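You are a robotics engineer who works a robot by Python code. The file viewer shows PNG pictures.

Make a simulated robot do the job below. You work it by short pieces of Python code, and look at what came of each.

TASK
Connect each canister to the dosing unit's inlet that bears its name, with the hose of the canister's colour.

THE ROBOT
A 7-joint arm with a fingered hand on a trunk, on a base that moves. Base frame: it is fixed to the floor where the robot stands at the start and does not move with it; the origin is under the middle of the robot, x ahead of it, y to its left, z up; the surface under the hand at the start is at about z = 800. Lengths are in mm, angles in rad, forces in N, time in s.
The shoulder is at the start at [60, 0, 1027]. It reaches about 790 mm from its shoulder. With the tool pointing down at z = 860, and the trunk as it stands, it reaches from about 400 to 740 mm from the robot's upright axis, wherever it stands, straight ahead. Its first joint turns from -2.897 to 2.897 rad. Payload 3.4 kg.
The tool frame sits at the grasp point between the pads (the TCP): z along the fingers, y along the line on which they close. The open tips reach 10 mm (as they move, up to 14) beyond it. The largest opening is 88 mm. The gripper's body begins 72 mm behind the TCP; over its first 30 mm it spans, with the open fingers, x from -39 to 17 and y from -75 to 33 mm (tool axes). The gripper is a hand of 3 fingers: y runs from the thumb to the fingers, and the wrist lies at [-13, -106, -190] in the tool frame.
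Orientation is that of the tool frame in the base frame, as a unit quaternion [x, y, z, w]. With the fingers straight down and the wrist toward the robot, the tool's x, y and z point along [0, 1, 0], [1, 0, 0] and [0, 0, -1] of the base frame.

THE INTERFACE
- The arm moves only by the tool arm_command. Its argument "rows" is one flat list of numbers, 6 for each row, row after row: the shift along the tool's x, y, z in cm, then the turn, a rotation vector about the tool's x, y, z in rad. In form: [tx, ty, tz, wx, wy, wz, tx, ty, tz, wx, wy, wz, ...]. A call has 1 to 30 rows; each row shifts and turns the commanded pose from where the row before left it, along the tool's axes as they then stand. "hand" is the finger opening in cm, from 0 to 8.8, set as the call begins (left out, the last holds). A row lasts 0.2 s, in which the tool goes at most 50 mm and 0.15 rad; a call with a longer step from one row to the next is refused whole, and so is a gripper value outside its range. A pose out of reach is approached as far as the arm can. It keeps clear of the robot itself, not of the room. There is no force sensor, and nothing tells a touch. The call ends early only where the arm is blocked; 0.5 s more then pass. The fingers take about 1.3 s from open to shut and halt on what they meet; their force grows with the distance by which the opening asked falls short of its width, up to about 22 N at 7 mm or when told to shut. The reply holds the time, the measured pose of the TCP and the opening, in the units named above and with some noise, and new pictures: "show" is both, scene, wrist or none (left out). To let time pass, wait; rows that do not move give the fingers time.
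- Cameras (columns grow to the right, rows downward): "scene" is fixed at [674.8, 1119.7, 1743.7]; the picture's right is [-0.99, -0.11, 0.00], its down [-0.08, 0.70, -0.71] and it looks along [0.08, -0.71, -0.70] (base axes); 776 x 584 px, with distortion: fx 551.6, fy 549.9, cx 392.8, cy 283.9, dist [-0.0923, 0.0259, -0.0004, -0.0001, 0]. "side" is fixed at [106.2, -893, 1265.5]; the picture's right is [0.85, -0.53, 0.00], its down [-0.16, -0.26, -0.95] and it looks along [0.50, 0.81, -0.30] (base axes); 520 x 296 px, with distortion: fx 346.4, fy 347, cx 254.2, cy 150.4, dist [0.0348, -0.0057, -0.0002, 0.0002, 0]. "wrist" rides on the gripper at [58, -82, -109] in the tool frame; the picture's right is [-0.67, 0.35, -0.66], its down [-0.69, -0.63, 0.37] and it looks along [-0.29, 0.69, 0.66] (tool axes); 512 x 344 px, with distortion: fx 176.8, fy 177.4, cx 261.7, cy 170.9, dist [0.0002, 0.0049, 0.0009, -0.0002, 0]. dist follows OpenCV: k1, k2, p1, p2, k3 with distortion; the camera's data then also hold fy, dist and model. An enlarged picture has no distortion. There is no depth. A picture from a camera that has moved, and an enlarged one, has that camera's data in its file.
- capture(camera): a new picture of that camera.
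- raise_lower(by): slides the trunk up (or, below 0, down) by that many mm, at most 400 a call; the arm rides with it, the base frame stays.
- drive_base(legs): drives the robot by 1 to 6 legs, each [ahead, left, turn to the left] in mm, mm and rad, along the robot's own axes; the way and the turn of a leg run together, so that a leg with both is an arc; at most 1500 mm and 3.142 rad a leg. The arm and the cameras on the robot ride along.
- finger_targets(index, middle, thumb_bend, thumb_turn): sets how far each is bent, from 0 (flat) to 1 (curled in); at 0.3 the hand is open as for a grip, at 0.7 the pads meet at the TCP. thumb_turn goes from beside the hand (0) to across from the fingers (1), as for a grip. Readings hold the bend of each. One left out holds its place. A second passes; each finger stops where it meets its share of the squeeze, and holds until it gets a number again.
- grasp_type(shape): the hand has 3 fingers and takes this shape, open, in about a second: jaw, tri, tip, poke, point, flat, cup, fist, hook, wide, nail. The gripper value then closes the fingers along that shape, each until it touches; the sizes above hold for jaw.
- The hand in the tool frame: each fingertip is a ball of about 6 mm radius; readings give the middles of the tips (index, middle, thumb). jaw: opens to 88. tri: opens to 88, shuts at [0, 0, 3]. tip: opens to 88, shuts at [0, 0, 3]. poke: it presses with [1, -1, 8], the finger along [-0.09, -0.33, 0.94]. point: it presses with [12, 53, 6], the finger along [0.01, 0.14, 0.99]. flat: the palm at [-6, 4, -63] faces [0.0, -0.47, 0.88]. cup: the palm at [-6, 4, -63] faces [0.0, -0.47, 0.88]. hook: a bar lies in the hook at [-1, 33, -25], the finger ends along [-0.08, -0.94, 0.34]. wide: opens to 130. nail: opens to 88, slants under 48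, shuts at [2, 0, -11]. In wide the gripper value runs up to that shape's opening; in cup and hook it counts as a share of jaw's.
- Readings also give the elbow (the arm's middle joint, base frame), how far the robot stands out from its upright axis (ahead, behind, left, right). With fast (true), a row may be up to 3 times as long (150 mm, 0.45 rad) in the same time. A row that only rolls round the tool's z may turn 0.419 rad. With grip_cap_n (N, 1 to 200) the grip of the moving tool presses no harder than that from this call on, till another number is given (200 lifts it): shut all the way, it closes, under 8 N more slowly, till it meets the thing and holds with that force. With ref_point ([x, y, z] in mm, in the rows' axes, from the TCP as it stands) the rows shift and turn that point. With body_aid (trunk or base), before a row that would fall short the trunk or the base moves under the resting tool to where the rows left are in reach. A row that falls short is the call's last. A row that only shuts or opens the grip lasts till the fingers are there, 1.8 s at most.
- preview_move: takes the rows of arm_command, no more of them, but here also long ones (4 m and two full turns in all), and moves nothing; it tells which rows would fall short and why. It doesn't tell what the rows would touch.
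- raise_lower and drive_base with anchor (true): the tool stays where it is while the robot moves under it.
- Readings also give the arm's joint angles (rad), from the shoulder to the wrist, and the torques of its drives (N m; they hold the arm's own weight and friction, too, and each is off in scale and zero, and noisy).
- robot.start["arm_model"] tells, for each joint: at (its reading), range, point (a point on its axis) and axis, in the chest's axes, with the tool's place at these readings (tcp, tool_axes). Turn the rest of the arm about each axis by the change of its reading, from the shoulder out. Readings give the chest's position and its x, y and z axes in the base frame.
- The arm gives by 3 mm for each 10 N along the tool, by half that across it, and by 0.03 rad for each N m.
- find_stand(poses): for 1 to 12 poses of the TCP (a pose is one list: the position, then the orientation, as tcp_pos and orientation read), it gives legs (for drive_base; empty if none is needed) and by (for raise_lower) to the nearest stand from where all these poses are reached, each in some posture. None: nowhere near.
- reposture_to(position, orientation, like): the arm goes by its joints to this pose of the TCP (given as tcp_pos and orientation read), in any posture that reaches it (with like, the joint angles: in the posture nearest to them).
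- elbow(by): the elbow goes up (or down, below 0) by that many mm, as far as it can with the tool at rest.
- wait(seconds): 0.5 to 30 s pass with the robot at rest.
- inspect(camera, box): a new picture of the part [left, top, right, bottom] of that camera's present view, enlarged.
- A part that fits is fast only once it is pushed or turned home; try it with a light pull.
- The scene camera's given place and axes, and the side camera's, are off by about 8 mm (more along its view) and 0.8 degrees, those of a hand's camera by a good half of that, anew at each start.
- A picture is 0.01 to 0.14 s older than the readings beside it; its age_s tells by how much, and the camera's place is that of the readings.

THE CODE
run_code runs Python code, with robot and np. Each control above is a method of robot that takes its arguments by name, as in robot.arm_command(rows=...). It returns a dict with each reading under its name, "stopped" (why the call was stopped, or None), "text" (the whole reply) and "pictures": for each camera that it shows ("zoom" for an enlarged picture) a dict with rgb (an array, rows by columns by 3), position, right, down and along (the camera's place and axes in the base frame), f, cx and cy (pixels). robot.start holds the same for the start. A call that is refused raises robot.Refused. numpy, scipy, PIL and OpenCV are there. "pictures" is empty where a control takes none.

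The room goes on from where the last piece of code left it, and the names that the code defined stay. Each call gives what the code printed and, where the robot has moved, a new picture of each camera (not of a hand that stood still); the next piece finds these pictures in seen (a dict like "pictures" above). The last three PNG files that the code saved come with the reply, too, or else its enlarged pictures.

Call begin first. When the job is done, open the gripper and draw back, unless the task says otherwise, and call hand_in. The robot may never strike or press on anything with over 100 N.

Request:
begin()

```text
The code runs in /workdir/runs/start0.
clock: 0.0
tcp_pos: [266.4, -302.9, 984.0]
orientation: [0.708, 0.707, 0.0, 0.0]
width: 87.7
shape: jaw
bend: [0.3, 0.3, 0.3, 0.97]
fingertips: [[5.3, 49.1, 1.6], [-10.0, 50.4, 2.6], [-0.4, -50.2, 1.4]]
joint angles: [0.248, 0.038, -1.028, 2.028, 0.778, 1.031, -1.667]
joint torques: [-0.21, -2.49, -0.43, -6.27, 0.3, 0.12, 0.03]
elbow: [79.2, -36.3, 1287.7]
trunk travel left (down, up): [-500.0, 90.0]
robot x, y, heading: [-1.1, 1.7, -0.004]
stands out: [330.0, 245.0, 239.0, 357.0]
chest position: [0.4, 0.2, 1027.0]
chest axes: [[1.0, 0.0, 0.0007], [0.0, 1.0, -0.0001], [-0.0007, 0.0001, 1.0]]
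at 0 s; pictures: scene, wrist, side
```

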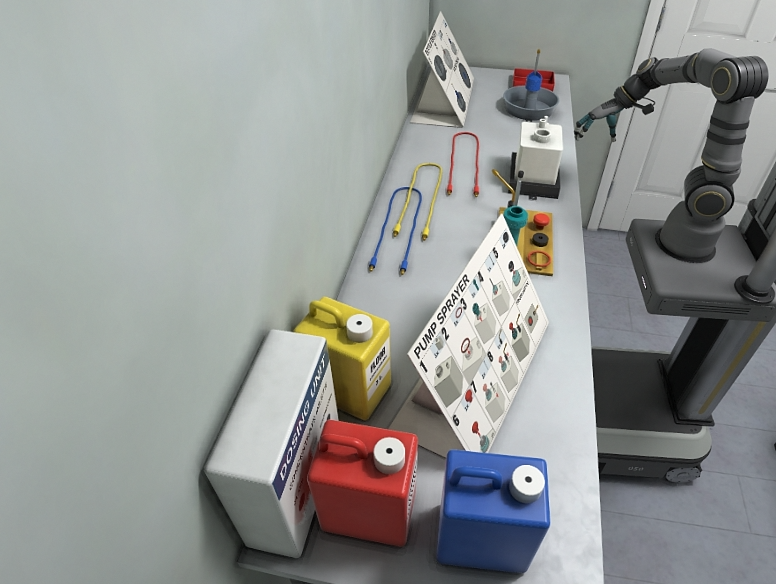

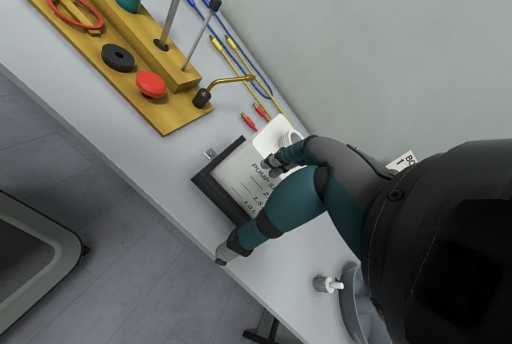

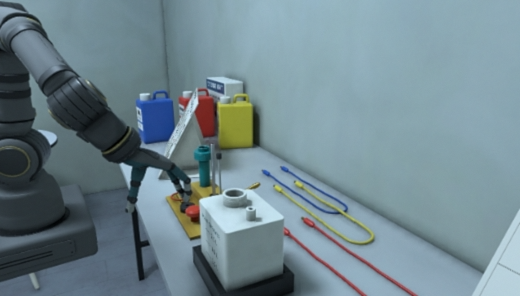

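```python
print(robot.start.keys())
print(robot.start["arm_model"])
for k,v in robot.start["pictures"].items():
    print(k,{a:b for a,b in v.items() if a!='rgb'})
r=robot.inspect(camera="scene", box=[190,280,570,584])
r2=robot.inspect(camera="scene", box=[350,110,510,290])
r3=robot.inspect(camera="side", box=[120,60,280,160])
print(r['text'])
```

```text
dict_keys(['stopped', 'text', 'clock', 'tcp_pos', 'orientation', 'width', 'shape', 'bend', 'fingertips', 'joint angles', 'joint torques', 'elbow', 'trunk travel left (down, up)', 'robot x, y, heading', 'stands out', 'chest position', 'chest axes', 'pictures', 'arm_model'])
{'at': [0.24819, 0.03875, -1.0273, 2.02877, 0.77754, 1.03097, -1.66609], 'range': [[-2.86234, 2.86234], [-1.46608, 2.05949], [-2.56563, 2.56563], [0.03491, 2.56563], [-2.86234, 2.86234], [-2.00713, 2.00713], [-3.00197, 3.00197]], 'point': [[60.6, -0.1, -153.2], [60.7, -0.1, 0.3], [63.7, -0.8, 78.4], [80.6, -35.4, 259.8], [110.4, -135.0, 244.5], [161.9, -315.4, 147.3], [204.0, -315.4, 91.4]], 'axis': [[-0.0007, 0.0001, -1.0], [0.2457, 0.9693, -0.0001], [0.0382, -0.0096, 0.9992], [0.9561, 0.2911, -0.0338], [0.2437, -0.8538, -0.46], [0.7955, -0.0953, 0.5984], [0.6012, 0.0, -0.7991]], 'slides': [False, False, False, False, False, False, False], 'tcp': [267.7, -302.7, -42.6], 'tool_axes': [[0.0001, 1.0, 0.0001], [1.0, -0.0001, -0.0008], [-0.0008, 0.0001, -1.0]]}
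scene {'position': array([ 674.8, 1119.7, 1743.7]), 'right': array([-0.9942, -0.1078,  0.    ]), 'down': array([-0.0754,  0.6954, -0.7146]), 'along': array([ 0.077 , -0.7105, -0.6995]), 'f': 551.6, 'cx': 392.8, 'cy': 283.9, 'fy': 549.9, 'dist': array([-0.0923,  0.0259, -0.0004, -0.0001,  0.    ]), 'model': 'radial', 'age_s': 0.069}
wrist {'position': array([ 183.3, -243.9, 1092. ]), 'right': array([ 0.347 , -0.6704,  0.6559]), 'down': array([-0.6299, -0.6847, -0.3667]), 'along': array([ 0.695 , -0.2859, -0.6599]), 'f': 176.8, 'cx': 261.7, 'cy': 170.9, 'fy': 177.4, 'dist': array([ 0.0002,  0.0049,  0.0009, -0.0002,  0.    ]), 'model': 'radial', 'age_s': 0.014}
side {'position': array([ 106.2, -893. , 1265.5]), 'right': array([ 0.8497, -0.5273,  0.    ]), 'down': array([-0.16  , -0.2578, -0.9528]), 'along': array([ 0.5025,  0.8096, -0.3035]), 'f': 346.4, 'cx': 254.2, 'cy': 150.4, 'fy': 347.0, 'dist': array([ 0.0348, -0.0057, -0.0002,  0.0002,  0.    ]), 'model': 'radial', 'age_s': 0.116}
1.84 times; it has an f, cx and cy of its own
at 0 s; pictures: 002_zoom.png, 003_zoom.png, 004_zoom.png
```

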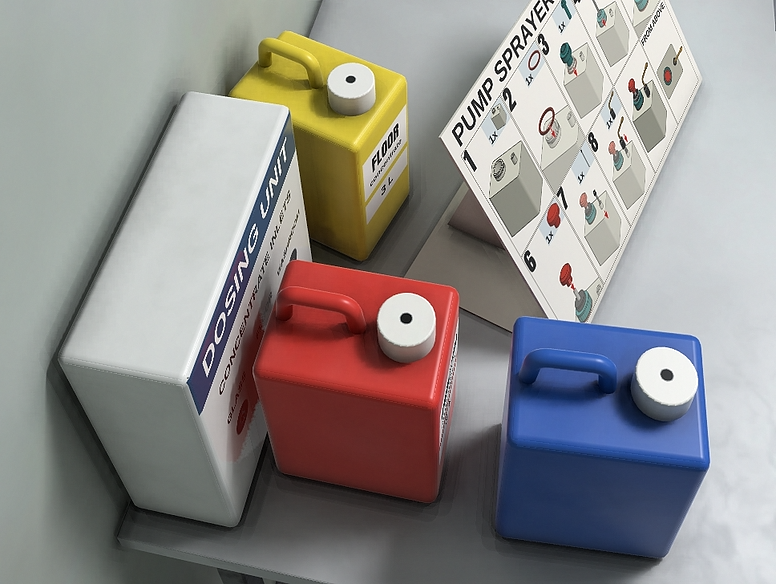

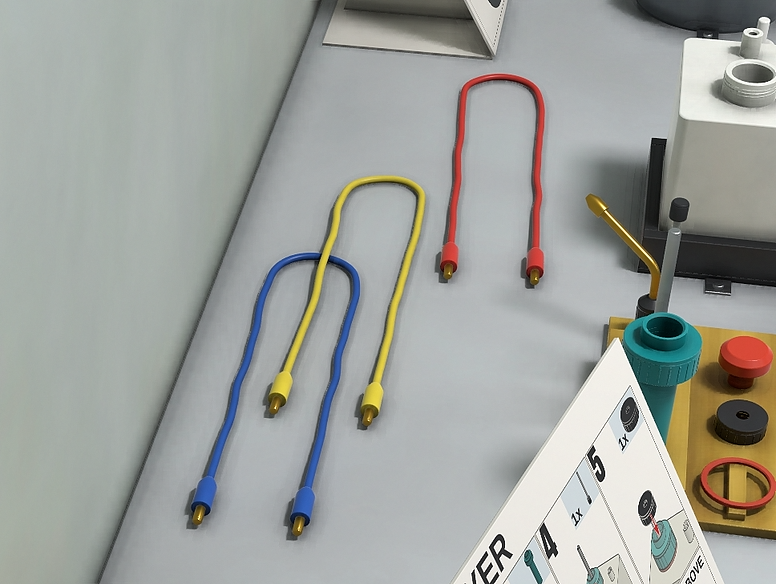

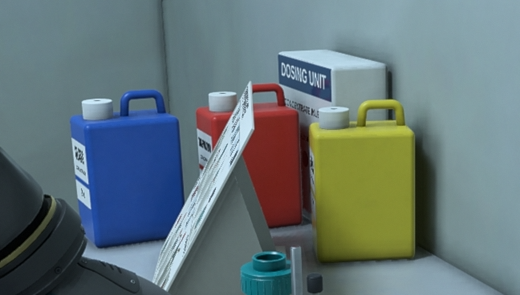

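```python
import cv2, numpy as np
from scipy.spatial.transform import Rotation as Rot
from PIL import Image
np.set_printoptions(precision=3, suppress=True, linewidth=160)
def ray(p,u,v):
    fx=p['f']; fy=p.get('fy',fx)
    K=np.array([[fx,0,p['cx']],[0,fy,p['cy']],[0,0,1.]])
    d=p.get('dist',None)
    if d is None: d=np.zeros(5)
    xy=cv2.undistortPoints(np.array([[[u,v]]],float),K,np.array(d,float))[0,0]
    w=xy[0]*np.array(p['right'])+xy[1]*np.array(p['down'])+np.array(p['along'])
    return np.array(p['position'],float), w/np.linalg.norm(w)
def onz(p,u,v,z):
    o,w=ray(p,u,v); return o+w*(z-o[2])/w[2]
def onplane(p,u,v,p0,n):
    o,w=ray(p,u,v); return o+w*(np.dot(np.array(p0)-o,n))/np.dot(w,n)
def proj(p,X):
    X=np.atleast_2d(np.array(X,float))-p['position']
    c=np.stack([X@p['right'],X@p['down'],X@p['along']],1)
    fx=p['f']; fy=p.get('fy',fx)
    K=np.array([[fx,0,p['cx']],[0,fy,p['cy']],[0,0,1.]])
    d=p.get('dist',None)
    if d is None: d=np.zeros(5)
    return cv2.projectPoints(c,np.zeros(3),np.zeros(3),K,np.array(d,float))[0][:,0]
def tri(rays):
    A=np.zeros((3,3));b=np.zeros(3)
    for o,w in rays:
        M=np.eye(3)-np.outer(w,w);A+=M;b+=M@o
    X=np.linalg.solve(A,b)
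    return X,[float(np.linalg.norm(np.cross(X-o,w))) for o,w in rays]
zc=r['pictures']['zoom']; zh=r2['pictures']['zoom']; zs=r3['pictures']['zoom']
print({a:b for a,b in zc.items() if a!='rgb'})
for n,a,b in [('blue',(667,375),(97,100)),('red',(406,318),(222,94)),('yellow',(351,79),(333,108))]:
    print(n,tri([ray(zc,*a),ray(zs,*b)]))
print('unit top front far', tri([ray(zc,188,388),ray(zs,279,52)]))
print('unit top front near', tri([ray(zc,288,108),ray(zs,333,68)]))
for n,a in [('b1',(203,495)),('b2',(303,505)),('y1',(281,388)),('y2',(373,397)),('r1',(450,256)),('r2',(535,260))]:
    print(n,onz(zh,*a,807))
r4=robot.inspect(camera="scene", box=[270,350,400,540])
r5=robot.inspect(camera="side", box=[240,155,420,296])
r6=robot.inspect(camera="scene", box=[355,220,450,290])
```

```text
{'position': array([ 674.8, 1119.7, 1743.7]), 'right': array([-0.994, -0.108,  0.   ]), 'down': array([-0.075,  0.695, -0.715]), 'along': array([ 0.077, -0.711, -0.7  ]), 'f': 1015.8, 'cx': 412.8, 'cy': 7.1, 'age_s': 0.069}
blue (array([ 527.618,  754.902, 1024.793]), [2.230209296579365, 2.230209296579608])
red (array([ 724.87 ,  727.9  , 1021.907]), [2.621426660327262, 2.6214266603271863])
yellow (array([ 805.556,  487.411, 1022.789]), [4.137891966079176, 4.13789196607912])
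unit top front far (array([ 867.839,  820.685, 1072.331]), [6.785240836254257, 6.785240836254406])
unit top front near (array([ 847.026,  567.27 , 1070.921]), [5.273463709455447, 5.273463709455557])
b1 [836.954  96.197 807.   ]
b2 [757.111  99.333 807.   ]
y1 [789.325 -44.685 807.   ]
y2 [711.083 -41.035 807.   ]
r1 [ 653.667 -255.084  807.   ]
r2 [ 575.433 -257.103  807.   ]
at 0 s; pictures: 005_zoom.png, 006_zoom.png, 007_zoom.png
```

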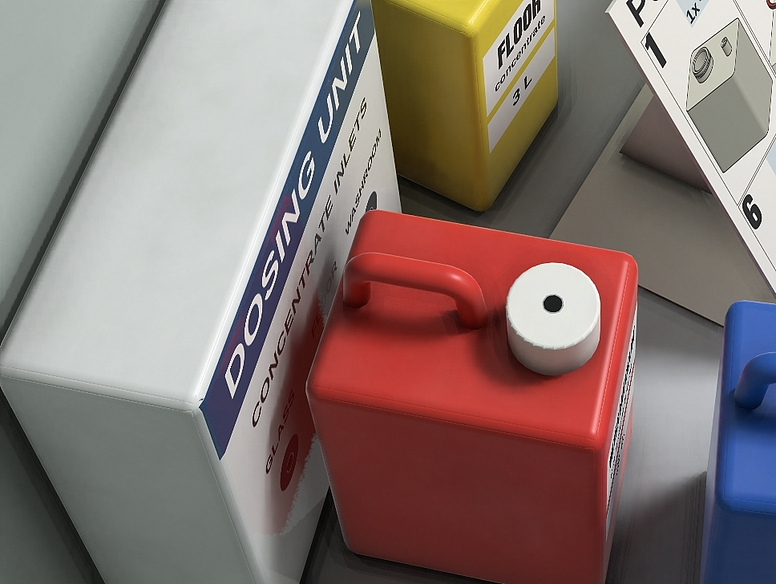

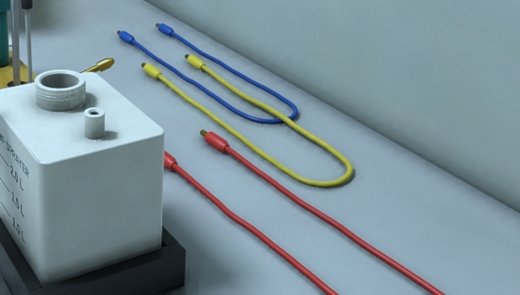

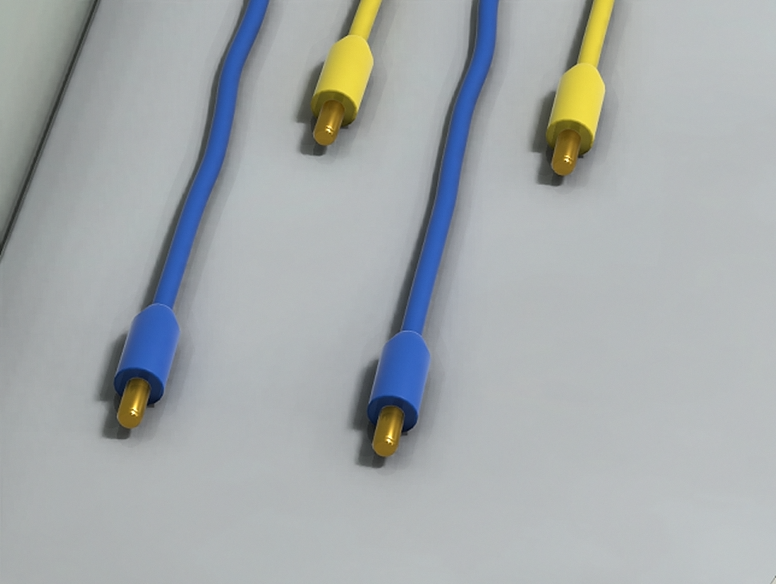

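```python
z4=r4['pictures']['zoom']; z5=r5['pictures']['zoom']; z6=r6['pictures']['zoom']
print('unit bottom front far', onz(zc,237,527,800), 'bottom back far', onz(zc,135,507,800))
for z in (1040,1050,1060,1070):
    print(z,'unit top', onz(zc,188,388,z), onz(zc,288,108,z), onz(zc,60,360,z), onz(zc,186,92,z))
print('red bottom', onz(zc,277,472,800), onz(zc,438,503,800))
print('red top', [onz(zc,*a,1000) for a in [(255,368),(442,402),(458,288),(290,260)]])
print('blue bottom', onz(zc,497,537,800), onz(zc,665,560,800))
print('blue top', [onz(zc,*a,1000) for a in [(507,440),(709,466),(700,337),(517,317)]])
print('yel bottom', onz(zc,360,262,800), onz(zc,408,196,800))
print('yel top', [onz(zc,*a,1000) for a in [(228,92),(356,150),(407,78),(285,31)]])
print('sign', onz(zc,405,276,800), onz(zc,703,82,800), tri([ray(zc,440,137),ray(zs,250,82)]))
sc=robot.start['pictures']['scene']
print('table edge', onz(sc,603,580,800), onz(sc,570,76,800), 'back', onz(sc,238,563,800), onz(sc,410,120,800))
print('sign front', onz(sc,548,321,800), onz(sc,487,455,800))
print('sign top', tri([ray(sc,504,214),ray(zs,254,130)]))
```

```text
unit bottom front far [861.257 822.1   800.   ] bottom back far [954.71  815.543 800.   ]
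1040 unit top [ 870.278  809.923 1040.   ] [ 849.845  545.966 1040.   ] [ 968.902  799.339 1040.   ] [ 946.071  537.341 1040.   ]
1050 unit top [ 867.501  814.325 1050.   ] [ 847.357  554.119 1050.   ] [ 964.722  803.891 1050.   ] [ 942.216  545.617 1050.   ]
1060 unit top [ 864.723  818.728 1060.   ] [ 844.87   562.273 1060.   ] [ 960.543  808.444 1060.   ] [ 938.361  553.893 1060.   ]
1070 unit top [ 861.945  823.13  1070.   ] [ 842.382  570.426 1070.   ] [ 956.364  812.996 1070.   ] [ 934.506  562.168 1070.   ]
red bottom [836.048 772.368 800.   ] [688.777 783.316 800.   ]
red top [array([ 834.444,  771.257, 1000.   ]), array([ 689.341,  782.395, 1000.   ]), array([ 684.674,  686.137, 1000.   ]), array([ 826.027,  675.268, 1000.   ])]
blue bottom [635.423 805.794 800.   ] [491.968 808.654 800.   ]
blue top [array([ 639.742,  805.535, 1000.   ]), array([ 495.144,  808.51 , 1000.   ]), array([ 492.319,  708.457, 1000.   ]), array([ 635.903,  706.794, 1000.   ])]
yel bottom [792.66  550.145 800.   ] [751.526 461.376 800.   ]
yel top [array([ 921.224,  499.873, 1000.   ]), array([ 788.196,  555.767, 1000.   ]), array([ 751.627,  463.363, 1000.   ]), array([ 882.767,  413.104, 1000.   ])]
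sign [743.48  561.564 800.   ] [408.086 253.998 800.   ] (array([ 712.721,  577.359, 1058.918]), [2.9119465758614584, 2.911946575861525])
table edge [366.559 807.557 800.   ] [  183.577 -1141.73    800.   ] back [960.629 842.512 800.   ] [ 807.923 -676.499  800.   ]
sign front [409.821 244.562 800.   ] [553.778 598.976 800.   ]
sign top (array([ 550.698,  190.117, 1058.365]), [6.192341115551929, 6.19234111555194])
at 0 s; pictures: none, as the robot has not moved
```

```python
import time
nW=np.array([0.9956,-0.0935,0]); tW=np.array([0.0935,0.9956,0])
P0=np.array([861.5,822.5,800])
print('glass',onplane(z4,290,462,P0,nW),'wash',onplane(z4,372,203,P0,nW))
print('hose loops', onz(zh,312,256,804), onz(zh,383,178,804), onz(zh,500,76,804))
for n,a in [('b1 tip',(130,422)),('b1 face',(139,387)),('b1 back',(166,305)),('b2 tip',(386,450)),('b2 face',(393,414)),('b2 back',(412,333)),('b2 L',(368,410)),('b2 R',(418,412))]:
    print(n,onz(z6,*a,808))
a=robot.inspect(camera="scene", box=[560,30,700,160])
b=robot.inspect(camera="side", box=[20,60,220,230])
```

```text
glass [856.401 768.203 901.459] wash [842.049 615.384 908.134]
hose loops [ 781.022 -245.671  804.   ] [ 723.615 -386.109  804.   ] [ 612.06  -599.278  804.   ]
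b1 tip [836.959 128.978 808.   ]
b1 face [836.353 113.062 808.   ]
b1 back [833.049  74.53  808.   ]
b2 tip [758.195 132.933 808.   ]
b2 face [757.598 116.773 808.   ]
b2 back [755.214  79.293 808.   ]
b2 L [765.365 115.81  808.   ]
b2 R [750.089 115.057 808.   ]
at 0 s; pictures: 008_zoom.png, 009_zoom.png
```

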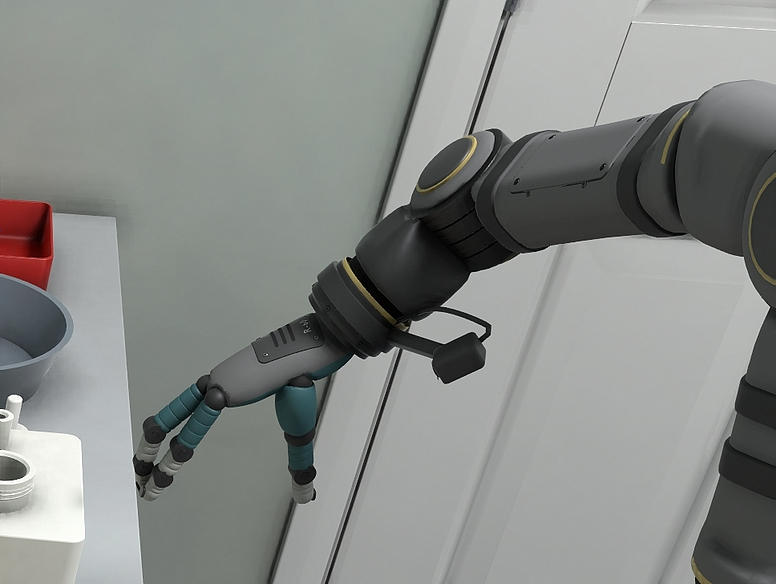

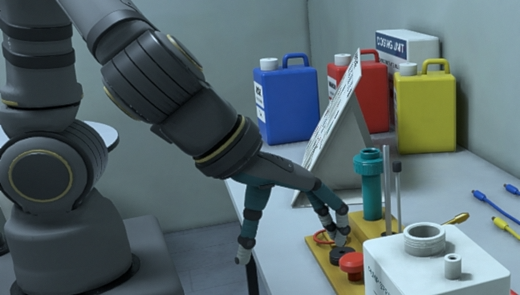

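```python
a=robot.inspect(camera="scene", box=[560,180,776,520])
b=robot.inspect(camera="side", box=[0,150,220,296])
c=robot.inspect(camera="scene", box=[380,130,580,470])
za=a['pictures']['zoom']; zb=b['pictures']['zoom']
```

```text
at 0 s; pictures: 010_zoom.png, 011_zoom.png, 012_zoom.png
```

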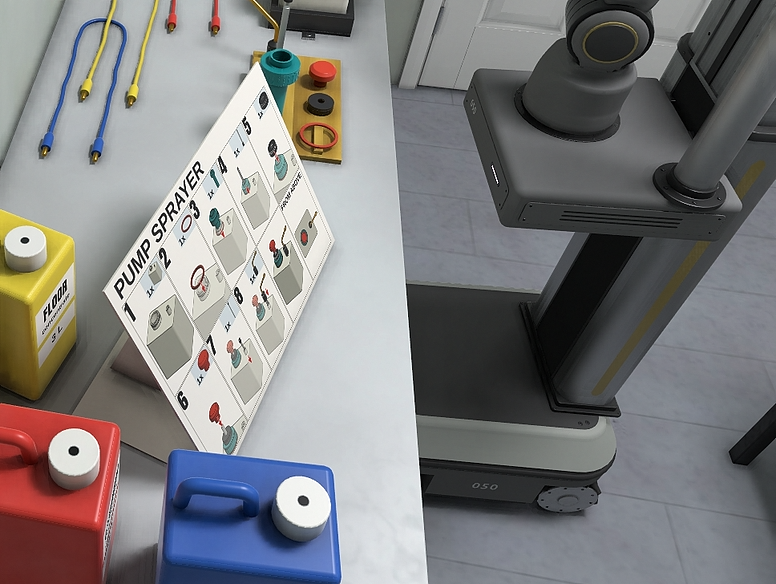

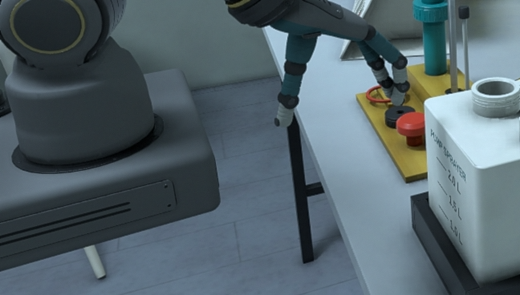

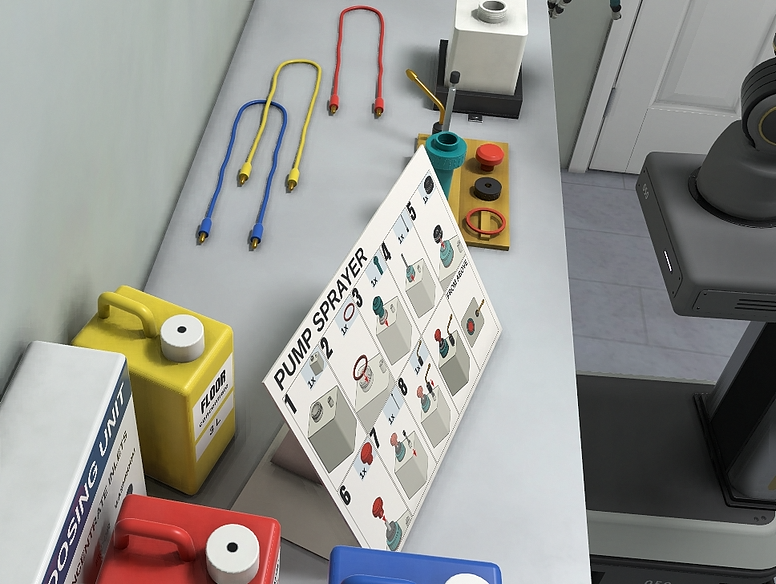

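```python
print('platform far front top', tri([ray(za,474,71),ray(zb,213,158)]))
print('platform near front top', tri([ray(za,503,203),ray(zb,180,70)]))
print('platform bottom', tri([ray(za,465,100),ray(zb,219,205)]))
print('table leg', onz(zb,307,262,0), 'white leg', onz(zb,101,277,0), 'dark leg', onz(za,738,462,0))
print('base top', onz(za,420,445,250), onz(za,612,450,250))
AM=robot.start['arm_model']
def fk(q, chest=np.array([0,0,1027.]), Rc=np.eye(3), allpts=False):
    R=np.eye(3); t=np.zeros(3); pts=[]; axs=[]
    for i in range(7):
        p=R@np.array(AM['point'][i])+t; a=R@np.array(AM['axis'][i]); a/=np.linalg.norm(a)
        pts.append(Rc@p+chest); axs.append(Rc@a)
        Ri=Rot.from_rotvec(a*(q[i]-AM['at'][i])).as_matrix()
        R=Ri@R; t=Ri@(t-p)+p
    tcp=Rc@(R@np.array(AM['tcp'])+t)+chest
    Rt=Rc@R@np.array(AM['tool_axes']).T
    if allpts: return tcp,Rt,np.array(pts),np.array(axs)
    return tcp,Rt
print(fk(robot.start['joint angles']))
S={}
def upd(r):
    global S
    if 'tcp_pos' in r: S=r
    if r.get('stopped'): print('STOPPED:',r['stopped'])
    return r
upd(robot.start)
def pose():
    return np.array(S['tcp_pos'],float), Rot.from_quat(S['orientation']).as_matrix()
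def st():
    p,R=pose()
    print('t',S['clock'],'p',p,'x',R[:,0],'y',R[:,1],'z',R[:,2],'w',S['width'],'\n  q',S['joint angles'],'base',S['robot x, y, heading'],'trunk',S['trunk travel left (down, up)'],'elbow',S['elbow'])
def mkrows(p0,R0,p1,R1,step=25.,astep=0.1,n=None):
    rv=Rot.from_matrix(R0.T@R1).as_rotvec()
    if n is None: n=int(max(1,np.ceil(np.linalg.norm(p1-p0)/step),np.ceil(np.linalg.norm(rv)/astep)))
    rows=[];R=R0.copy();dR=Rot.from_rotvec(rv/n).as_matrix()
    for i in range(n):
        rows.append(list(R.T@((p1-p0)/n)/10)+list(rv/n)); R=R@dR
    return rows
def send(rows,**kw):
    r=None
    for i in range(0,len(rows),30):
        r=upd(robot.arm_command(rows=[float(x) for row in rows[i:i+30] for x in row],**kw))
        if r.get('stopped'): break
    return r
def goto(p1,R1=None,step=25.,astep=0.1,**kw):
    p0,R0=pose()
    if R1 is None: R1=R0
    r=send(mkrows(p0,R0,np.array(p1,float),R1,step,astep),**kw)
    p,R=pose()
    e=np.linalg.norm(p-p1); ea=np.linalg.norm(Rot.from_matrix(R.T@R1).as_rotvec())
    if e>4 or ea>0.03: print('goto err',p-p1,ea, r['text'][:300])
    return r
def prev(p1,R1=None):
    p0,R0=pose()
    if R1 is None: R1=R0
    rows=mkrows(p0,R0,np.array(p1,float),R1,n=10)
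    return robot.preview_move(rows=[float(x) for row in rows for x in row])['text']
def Rzy(z,y):
    z=np.array(z,float);z/=np.linalg.norm(z);y=np.array(y,float);y=y-z*(y@z);y/=np.linalg.norm(y)
    return np.stack([np.cross(y,z),y,z],1)
def quat(R): return [float(x) for x in Rot.from_matrix(R).as_quat()]
w=robot.start['pictures']['wrist']; p,R=pose()
CAMp=R.T@(w['position']-p); CAMR=R.T@np.stack([w['right'],w['down'],w['along']],1)
print(CAMp,CAMR)
```

```text
platform far front top (array([166.723, -96.655, 852.79 ]), [2.125829833195838, 2.125829833195802])
platform near front top (array([174.516, 198.799, 849.48 ]), [8.25213703854113, 8.252137038541298])
platform bottom (array([164.21 , -97.033, 792.221]), [3.222792766755922, 3.222792766755914])
table leg [429.47 814.21   0.  ] white leg [ -50.464 1040.745    0.   ] dark leg [-601.259   51.714    0.   ]
base top [145.312 232.268 250.   ] [-200.242  204.809  250.   ]
(array([ 267.719, -303.054,  984.888]), array([[ 0.   ,  1.   ,  0.001],
       [ 1.   , -0.   , -0.001],
       [-0.001,  0.001, -1.   ]]))
[  58.882  -83.183 -108.   ] [[-0.67  -0.686 -0.285]
 [ 0.348 -0.629  0.695]
 [-0.656  0.367  0.66 ]]
at 0 s; pictures: none, as the robot has not moved
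```

```python
upd(robot.raise_lower(by=85)); st()
p,R=pose()
print(prev([300,-200,1200]))
print(prev([450,0,1200]))
```

```text
t 1.6 p [ 267.  -301.9 1066.9] x [0.001 1.    0.   ] y [ 1.    -0.001  0.   ] z [ 0.  0. -1.] w 87.7 
  q [0.236, 0.04, -1.04, 2.032, 0.782, 1.03, -1.67] base [-1.1, 1.7, -0.004] trunk [-585.0, 5.0] elbow [81.8, -36.6, 1372.5]
every row is in reach
fingertips at the last pose, as now bent (base frame): [[349.0, -196.0, 1200.0], [350.0, -210.0, 1199.0], [250.0, -201.0, 1201.0]]
every row is in reach
fingertips at the last pose, as now bent (base frame): [[499.0, 4.0, 1200.0], [500.0, -10.0, 1199.0], [400.0, -1.0, 1201.0]]
at 2 s; pictures: scene, wrist, side
```

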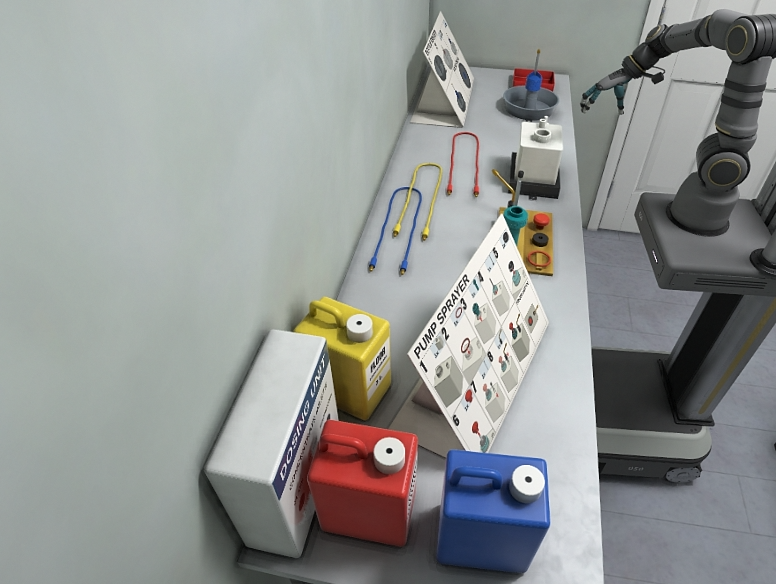

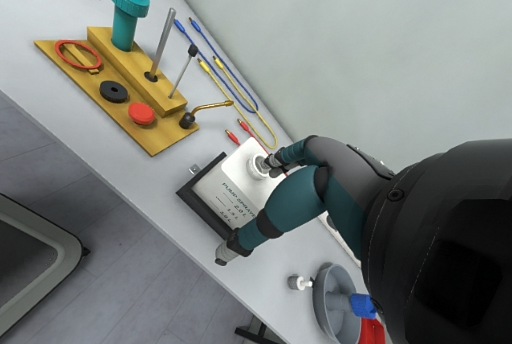

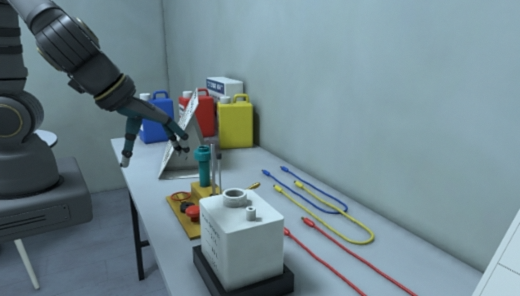

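```python
goto([300,-250,1200]); goto([430,0,1220]); st()
upd(robot.drive_base(legs=[[20,0,-0.089],[0,470,0]])); st()
```

```text
t 6.9 p [ 429.4   -1.2 1221.5] x [ 0.001  1.    -0.003] y [ 1.    -0.001  0.   ] z [-0.    -0.003 -1.   ] w 87.7 
  q [0.155, -0.305, 0.079, 1.855, 0.082, 0.948, -0.098] base [-1.1, 1.7, -0.004] trunk [-585.0, 5.0] elbow [14.5, 10.7, 1368.8]
t 10.4 p [ 487.9  431.1 1222. ] x [0.081 0.997 0.   ] y [ 0.997 -0.081  0.   ] z [ 0.  0. -1.] w 87.7 
  q [0.155, -0.305, 0.079, 1.855, 0.082, 0.948, -0.099] base [61.1, 465.5, -0.085] trunk [-585.0, 5.0] elbow [76.8, 475.1, 1369.6]
at 10 s; pictures: scene, wrist, side
```

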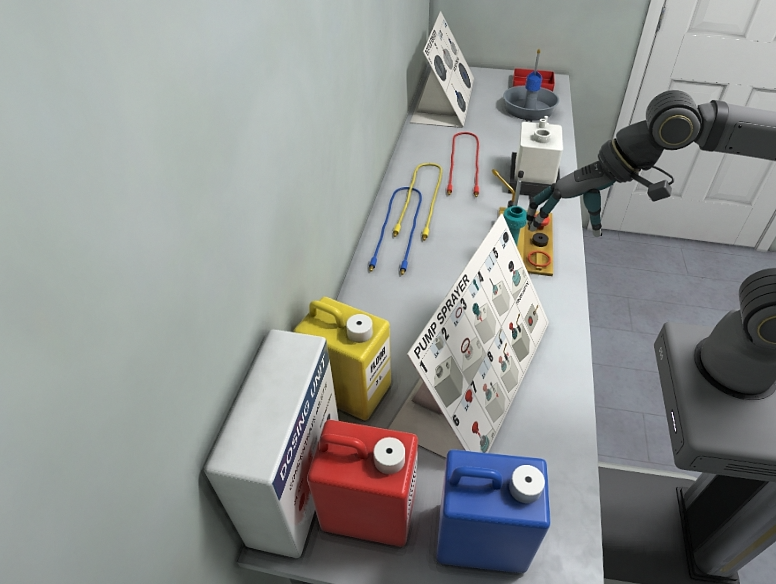

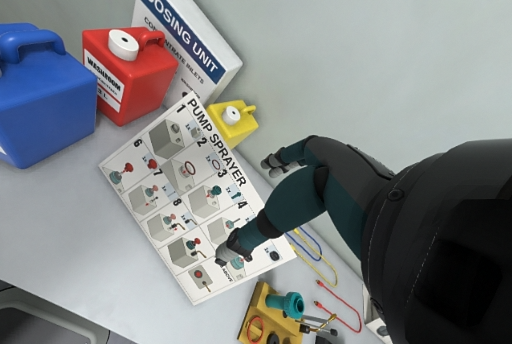

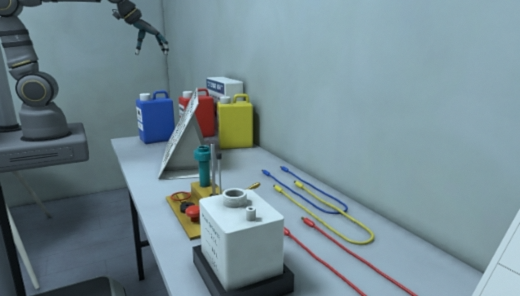

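```python
print(prev([720,520,1160]))
goto([720,520,1160]); st()
W1=robot.capture(camera='wrist')['pictures']['wrist']
a=robot.inspect(camera='wrist',box=[0,0,300,200]); W1z=a['pictures']['zoom']
a=robot.inspect(camera='wrist',box=[0,130,300,330]); W1z2=a['pictures']['zoom']
```

```text
every row is in reach
fingertips at the last pose, as now bent (base frame): [[768.0, 521.0, 1157.0], [768.0, 507.0, 1156.0], [669.0, 524.0, 1158.0]]
t 13.3 p [ 718.9  521.7 1158.9] x [ 0.081  0.997 -0.001] y [ 0.997 -0.081 -0.001] z [-0.001 -0.001 -1.   ] w 87.7 
  q [-0.096, 0.679, 0.195, 0.829, -0.293, 1.018, 0.283] base [61.1, 465.4, -0.085] trunk [-585.0, 5.0] elbow [308.0, 472.4, 1290.4]
at 13 s; pictures: scene, wrist, side, 024_zoom.png, 025_zoom.png
```

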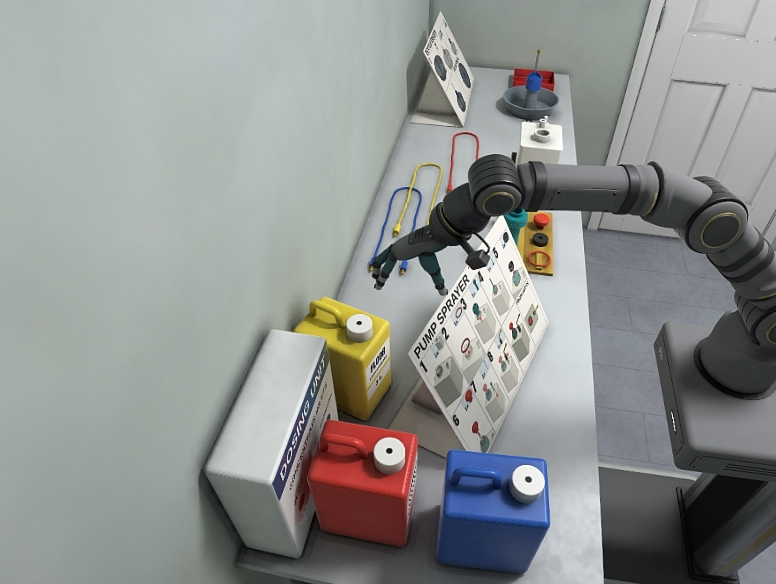

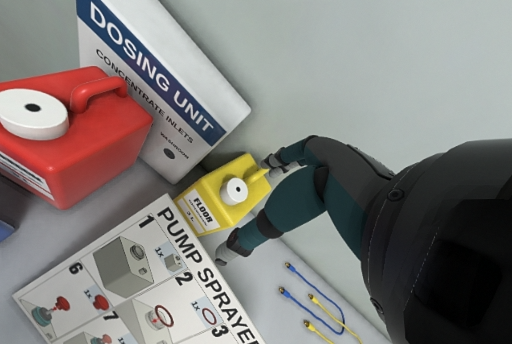

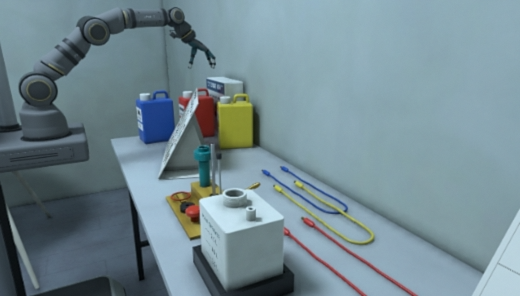

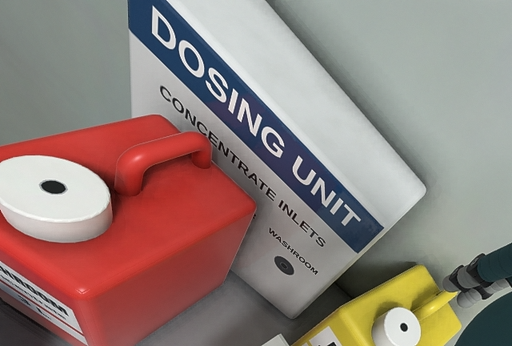

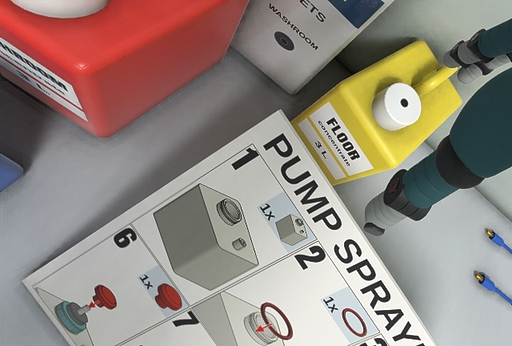

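```python
P=[];Q=[];J=[];T=[]
for i in range(8):
    c=robot.capture(camera='wrist')
    if i==0: print(c.keys(), c['text'])
    P.append(c['pictures']['wrist']['position']); Q.append(c['pictures']['wrist']['along'])
print(np.std(P,0),np.std(Q,0)*1000)
P=[];Q=[]
for i in range(6):
    c=upd(robot.wait(seconds=0.5)); P.append(c['tcp_pos']);Q.append(c['orientation']);J.append(c['joint angles']);T.append(c['joint torques'])
print(np.array(P),np.array(Q),np.array(J),np.array(T),sep='\n')
DIM={'wrist':(512,344),'scene':(776,584),'side':(520,296)}
def zoomat(cam,X,k=6,pic=None):
    if pic is None: pic=robot.capture(camera=cam)['pictures'][cam]
    u,v=proj(pic,X)[0]; W,H=DIM[cam]; w,h=W/k,H/k
    l=min(max(u-w/2,0),W-w); t=min(max(v-h/2,0),H-h)
    return robot.inspect(camera=cam,box=[int(round(l)),int(round(t)),int(round(l+w)),int(round(t+h))])['pictures']['zoom']
H0={'blue':np.array([527.6,754.9,1023]),'red':np.array([724.9,727.9,1022.]),'yellow':np.array([805.6,487.4,1022.]),'wash':np.array([842,615.4,908.])}
for n in ['red','yellow','wash']:
    z=zoomat('wrist',H0[n]); print(n,proj(z,H0[n]),z['f'],z['cx'],z['cy'],z['position'])
```

```text
dict_keys(['stopped', 'text', 'taken', 'pictures']) taken
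[0. 0. 0.] [0. 0. 0.]
[[ 719.2  522.6 1160. ]
 [ 719.2  522.6 1160. ]
 [ 719.2  522.6 1160. ]
 [ 719.2  522.6 1160. ]
 [ 719.2  522.6 1160. ]
 [ 719.2  522.6 1160. ]]
[[0.735 0.678 0.    0.   ]
 [0.735 0.678 0.    0.   ]
 [0.735 0.678 0.    0.   ]
 [0.735 0.678 0.    0.   ]
 [0.735 0.678 0.    0.   ]
 [0.735 0.678 0.    0.   ]]
[[-0.096  0.679  0.195  0.829 -0.291  1.018  0.283]
 [-0.096  0.679  0.195  0.829 -0.291  1.018  0.283]
 [-0.096  0.679  0.195  0.829 -0.291  1.018  0.283]
 [-0.096  0.679  0.195  0.829 -0.291  1.018  0.283]
 [-0.096  0.679  0.195  0.829 -0.291  1.018  0.283]
 [-0.096  0.679  0.195  0.829 -0.291  1.018  0.283]]
[[-0.13 -8.45  0.5  -6.66 -0.02 -0.54  0.05]
 [ 0.02 -8.18  0.5  -6.98 -0.01 -0.52  0.04]
 [-0.13 -8.26  0.52 -6.95 -0.01 -0.54  0.04]
 [-0.2  -8.28  0.45 -6.9  -0.02 -0.51  0.05]
 [-0.02 -8.28  0.55 -6.94 -0.02 -0.54  0.05]
 [-0.11 -8.28  0.47 -6.99 -0.01 -0.53  0.04]]
red [[ 45.14  177.684]] 1075.8 1559.7 542.5 [ 643.1  584.6 1266.8]
yellow [[255.266 171.931]] 1065.9 413.8 30.9 [ 643.1  584.6 1266.8]
wash [[253.549 173.522]] 1057.8 836.6 243.9 [ 643.1  584.6 1266.8]
at 16 s; pictures: scene, wrist, side, 042_zoom.png, 044_zoom.png, 046_zoom.png
```

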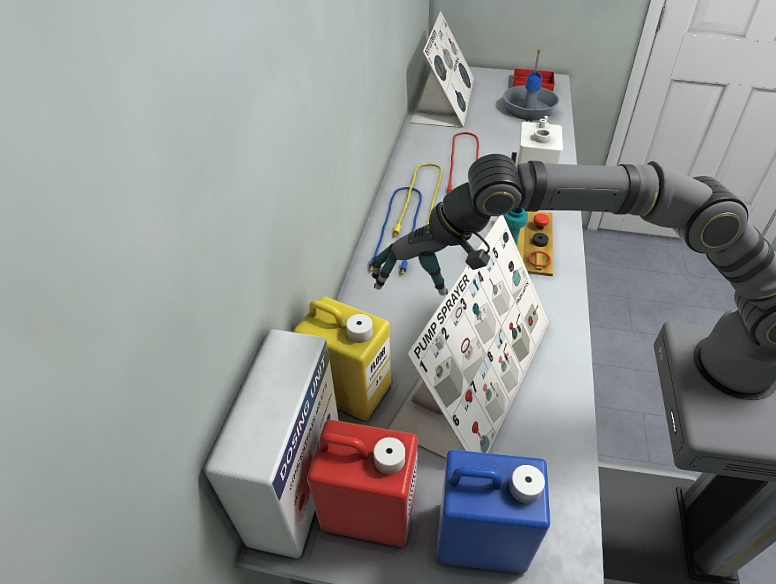

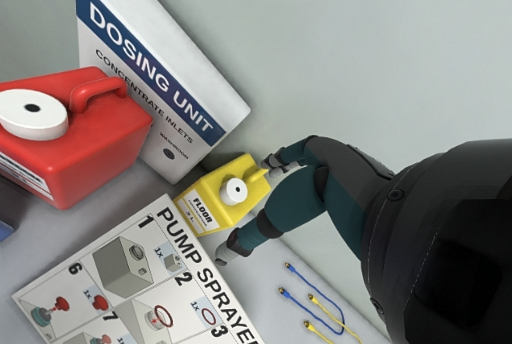

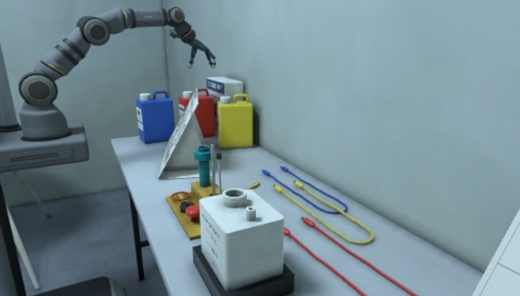

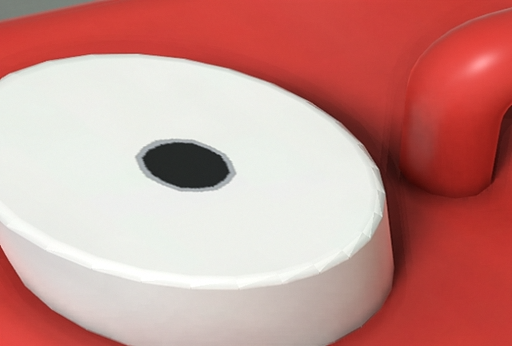

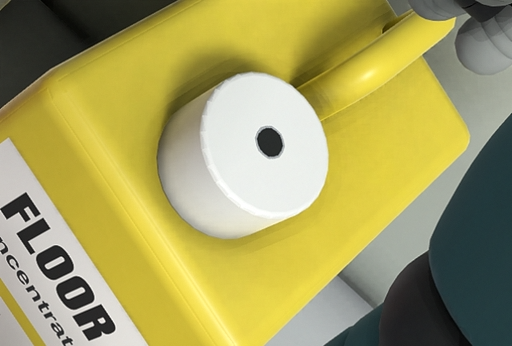

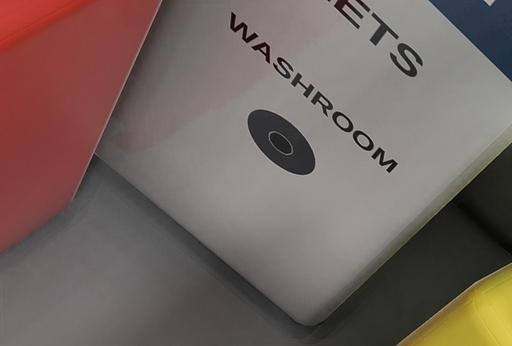

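```python
def blob(z,X,rad=70,minA=60):
    g=cv2.cvtColor(z['rgb'],cv2.COLOR_RGB2GRAY).astype(np.float32)
    u,v=proj(z,X)[0]
    best=None
    for th in (70,90,110,55):
        m=(cv2.GaussianBlur(g,(0,0),1.0)<th).astype(np.uint8)
        cs,_=cv2.findContours(m,cv2.RETR_CCOMP,cv2.CHAIN_APPROX_NONE)
        for c in cs:
            A=cv2.contourArea(c)
            if A<minA or len(c)<12 or A>30000: continue
            e=cv2.fitEllipse(c); Ae=np.pi*e[1][0]*e[1][1]/4
            if abs(Ae/A-1)>0.04 or min(e[1])<0.2*max(e[1]): continue
            x,y,w,h=cv2.boundingRect(c)
            if x<=1 or y<=1 or x+w>=g.shape[1]-1 or y+h>=g.shape[0]-1: continue
            d=np.hypot(e[0][0]-u,e[0][1]-v)
            if d<rad and (best is None or d<best[0]-3): best=(d,e)
        if best: break
    return None if best is None else best[1]
CAL=[]
def calview(names=('red','yellow','wash','blue')):
    pic=robot.capture(camera='wrist')['pictures']['wrist']
    rec={'S':{k:v for k,v in S.items() if k!='pictures'},'pic':pic,'obs':{}}
    for n in names:
        X=H0[n]
        if (X-pic['position'])@pic['along']<30: continue
        u,v=proj(pic,X)[0]
        if not(8<u<504 and 8<v<336): continue
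        z=zoomat('wrist',X,pic=pic); e=blob(z,X,rad=90)
        if e: rec['obs'][n]=(z,e)
    CAL.append(rec); print(len(CAL)-1,{n:np.round(np.array(e[0])-proj(z,H0[n])[0],1) for n,(z,e) in rec['obs'].items()})
Rd=Rzy([0,0,-1],[1,0,0])
def Rv(yaw,tx=0,ty=0):
    return Rot.from_euler('z',yaw,degrees=True).as_matrix()@Rd@Rot.from_euler('xy',[tx,ty],degrees=True).as_matrix()
calview()
views=[([700,600,1160],Rv(20)),([680,640,1160],Rv(45)),([640,600,1160],Rv(70)),([640,560,1170],Rv(45,-20,0)),([620,620,1160],Rv(15,-25,0)),([660,680,1160],Rv(0,0,0))]
for p,R in views:
    t=prev(p,R)
    if not t.startswith('every'): print('skip',t); continue
    goto(p,R,step=35,astep=0.13); calview()
st()
```

```text
0 {'yellow': array([ 14.2, -30.1]), 'wash': array([ 27.5, -31.8])}
1 {'red': array([41.3, -8.8]), 'wash': array([ 14.8, -27.5])}
2 {'red': array([ 22.2, -12.9]), 'yellow': array([  3. , -49.4]), 'wash': array([-51.5,  28.9])}
3 {'red': array([16.4, -0.7]), 'wash': array([70.8, 29.2]), 'blue': array([44.1, 23.8])}
4 {'red': array([32. , -4.1]), 'yellow': array([ 13.2, -35.2])}
5 {'red': array([ 36.5, -24.6]), 'yellow': array([  3. , -37.2]), 'wash': array([ 12.2, -36.6])}
6 {'red': array([ 24.8, -32.2]), 'wash': array([  3.2, -33.6])}
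t 25.9 p [ 660.3  680.  1160.2] x [ 0.001  1.    -0.004] y [ 1.    -0.001  0.004] z [ 0.004 -0.004 -1.   ] w 87.7 
  q [-0.33, 0.597, 0.342, 0.979, -0.557, 1.047, 0.628] base [61.1, 465.4, -0.085] trunk [-585.0, 5.0] elbow [285.1, 515.2, 1308.0]
at 26 s; pictures: scene, wrist, side, 086_zoom.png, 087_zoom.png, 088_zoom.png
```

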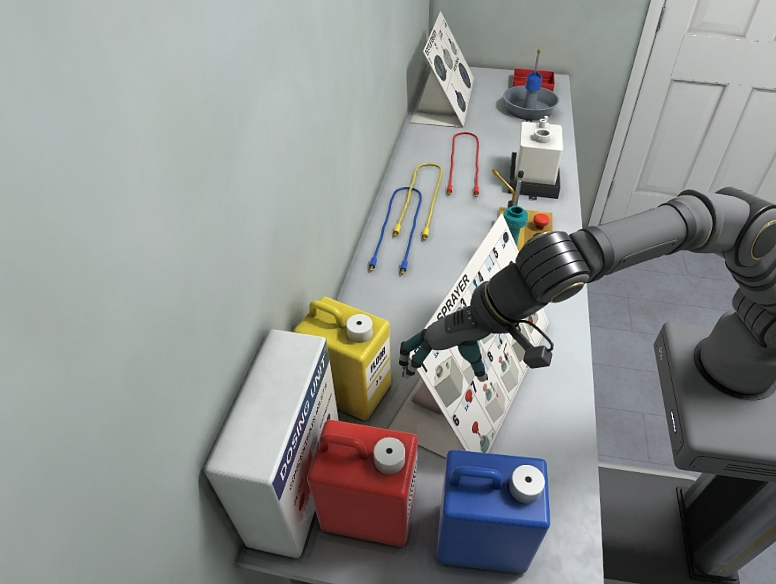

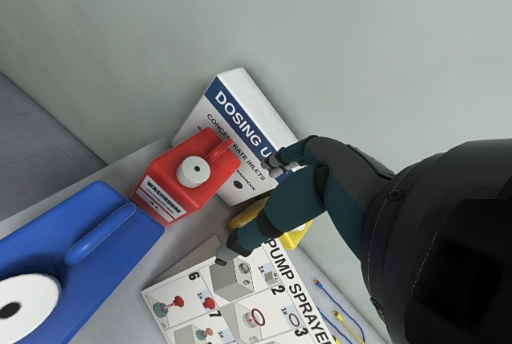

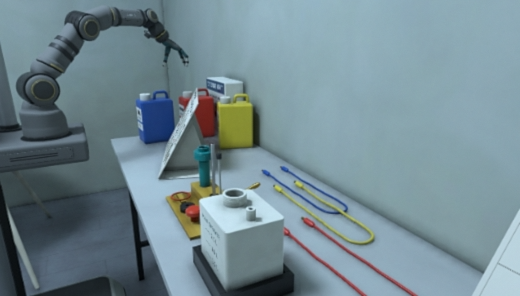

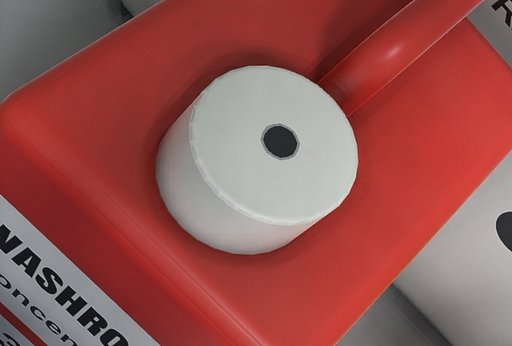

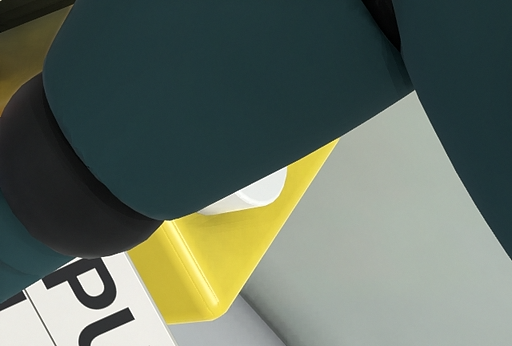

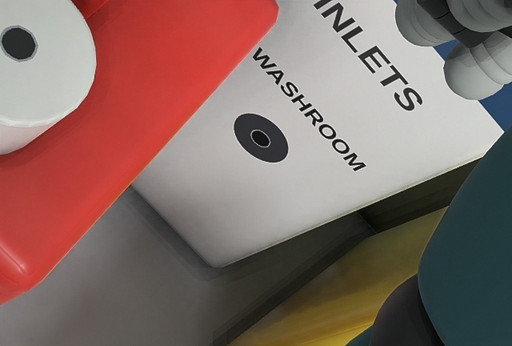

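```python
views=[([660,720,1120],Rv(-25)),([640,740,1120],Rv(-55)),([560,760,1120],Rv(-50,-10,0)),([500,720,1110],Rv(-10)),([510,700,1110],Rv(40)),([560,690,1110],Rv(85)),([640,660,1110],Rv(100)),([700,660,1110],Rv(60,10,0)),([720,670,1110],Rv(10,10,15)),([740,520,1130],Rv(-25,0,0)),([760,470,1120],Rv(10,0,0)),([750,440,1120],Rv(50,0,0))]
for p,R in views:
    t=prev(p,R)
    if not t.startswith('every'): print('skip',p,t[:200]); continue
    goto(p,R,step=35,astep=0.13); calview()
st()
```

```text
7 {'red': array([  6.7, -32.6]), 'yellow': array([ 58.4, -60.6]), 'wash': array([ 65.2, -52. ])}
goto err [ 13.  -13.7  -1.4] 0.3477701187385751 clock: 28.2
tcp_pos: [653.0, 726.3, 1118.6]
orientation: [0.887, 0.461, 0.0, -0.002]
width: 87.7
shape: jaw
bend: [0.3, 0.3, 0.3, 0.97]
fingertips: [[5.3, 49.1, 1.6], [-10.0, 50.4, 2.6], [-0.4, -50.2, 1.4]]
joint angles: [-0.682, 1.098, 0.129, 0.223, -0.719, 1.581, 1.164]
joint torques: [-0.7, -9.19
8 {'red': array([ 13.6, -38.4]), 'wash': array([ 65.9, -59.9])}
9 {'red': array([ 12.9, -17.3]), 'yellow': array([ -0.1, -10.3]), 'wash': array([-40.1, -20.6]), 'blue': array([ 10.4, -76.3])}
10 {'red': array([ 5.8, -6.1]), 'wash': array([ -2.7, -16. ]), 'blue': array([ 32.9, -31.3])}
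11 {'yellow': array([-15.3, -32.5]), 'wash': array([ 68.8, -13.5]), 'blue': array([ 27.7, -12.1])}
12 {'red': array([ -2.6, -19. ]), 'blue': array([17.4,  8.5])}
skip [640, 660, 1110] would fall short: row 9, 10 (row 9: the arm is stretched; short by 6.0 mm and 0.017 rad; no clear posture reaches the last pose from here; it does with the base 100.0 mm ahead and 0.0 to the left; it 
skip [700, 660, 1110] would fall short: row 8, 9, 10 (row 8: the arm is stretched; short by 10.0 mm and 0.035 rad; no clear posture reaches the last pose from here; it does with the base 100.0 mm ahead and 0.0 to the left;
skip [720, 670, 1110] would fall short: row 9, 10 (row 9: the arm is stretched; short by 4.0 mm and 0.017 rad; no clear posture reaches the last pose from here; it does with the base 100.0 mm ahead and 0.0 to the left; it 
13 {'yellow': array([  9.5, -37.5]), 'wash': array([ 28.2, -46.1])}
14 {'yellow': array([ 24.4, -30.6]), 'wash': array([ 37.3, -25.8])}
skip [750, 440, 1120] would fall short: row 2, 5, 7, 10 (row 2: the arm is stretched; short by 3.0 mm and 0.07 rad; no clear posture reaches the last pose from here; it does with the base 100.0 mm ahead and 0.0 to the left
t 40.6 p [ 761.   469.7 1120.8] x [-0.175  0.985  0.001] y [0.985 0.175 0.004] z [ 0.004  0.002 -1.   ] w 87.7 
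  q [-0.073, 1.021, -0.182, 0.368, 0.325, 1.129, -0.269] base [61.1, 465.4, -0.085] trunk [-585.0, 5.0] elbow [360.2, 452.5, 1220.0]
at 41 s; pictures: scene, wrist, side, 135_zoom.png, 139_zoom.png, 140_zoom.png
```

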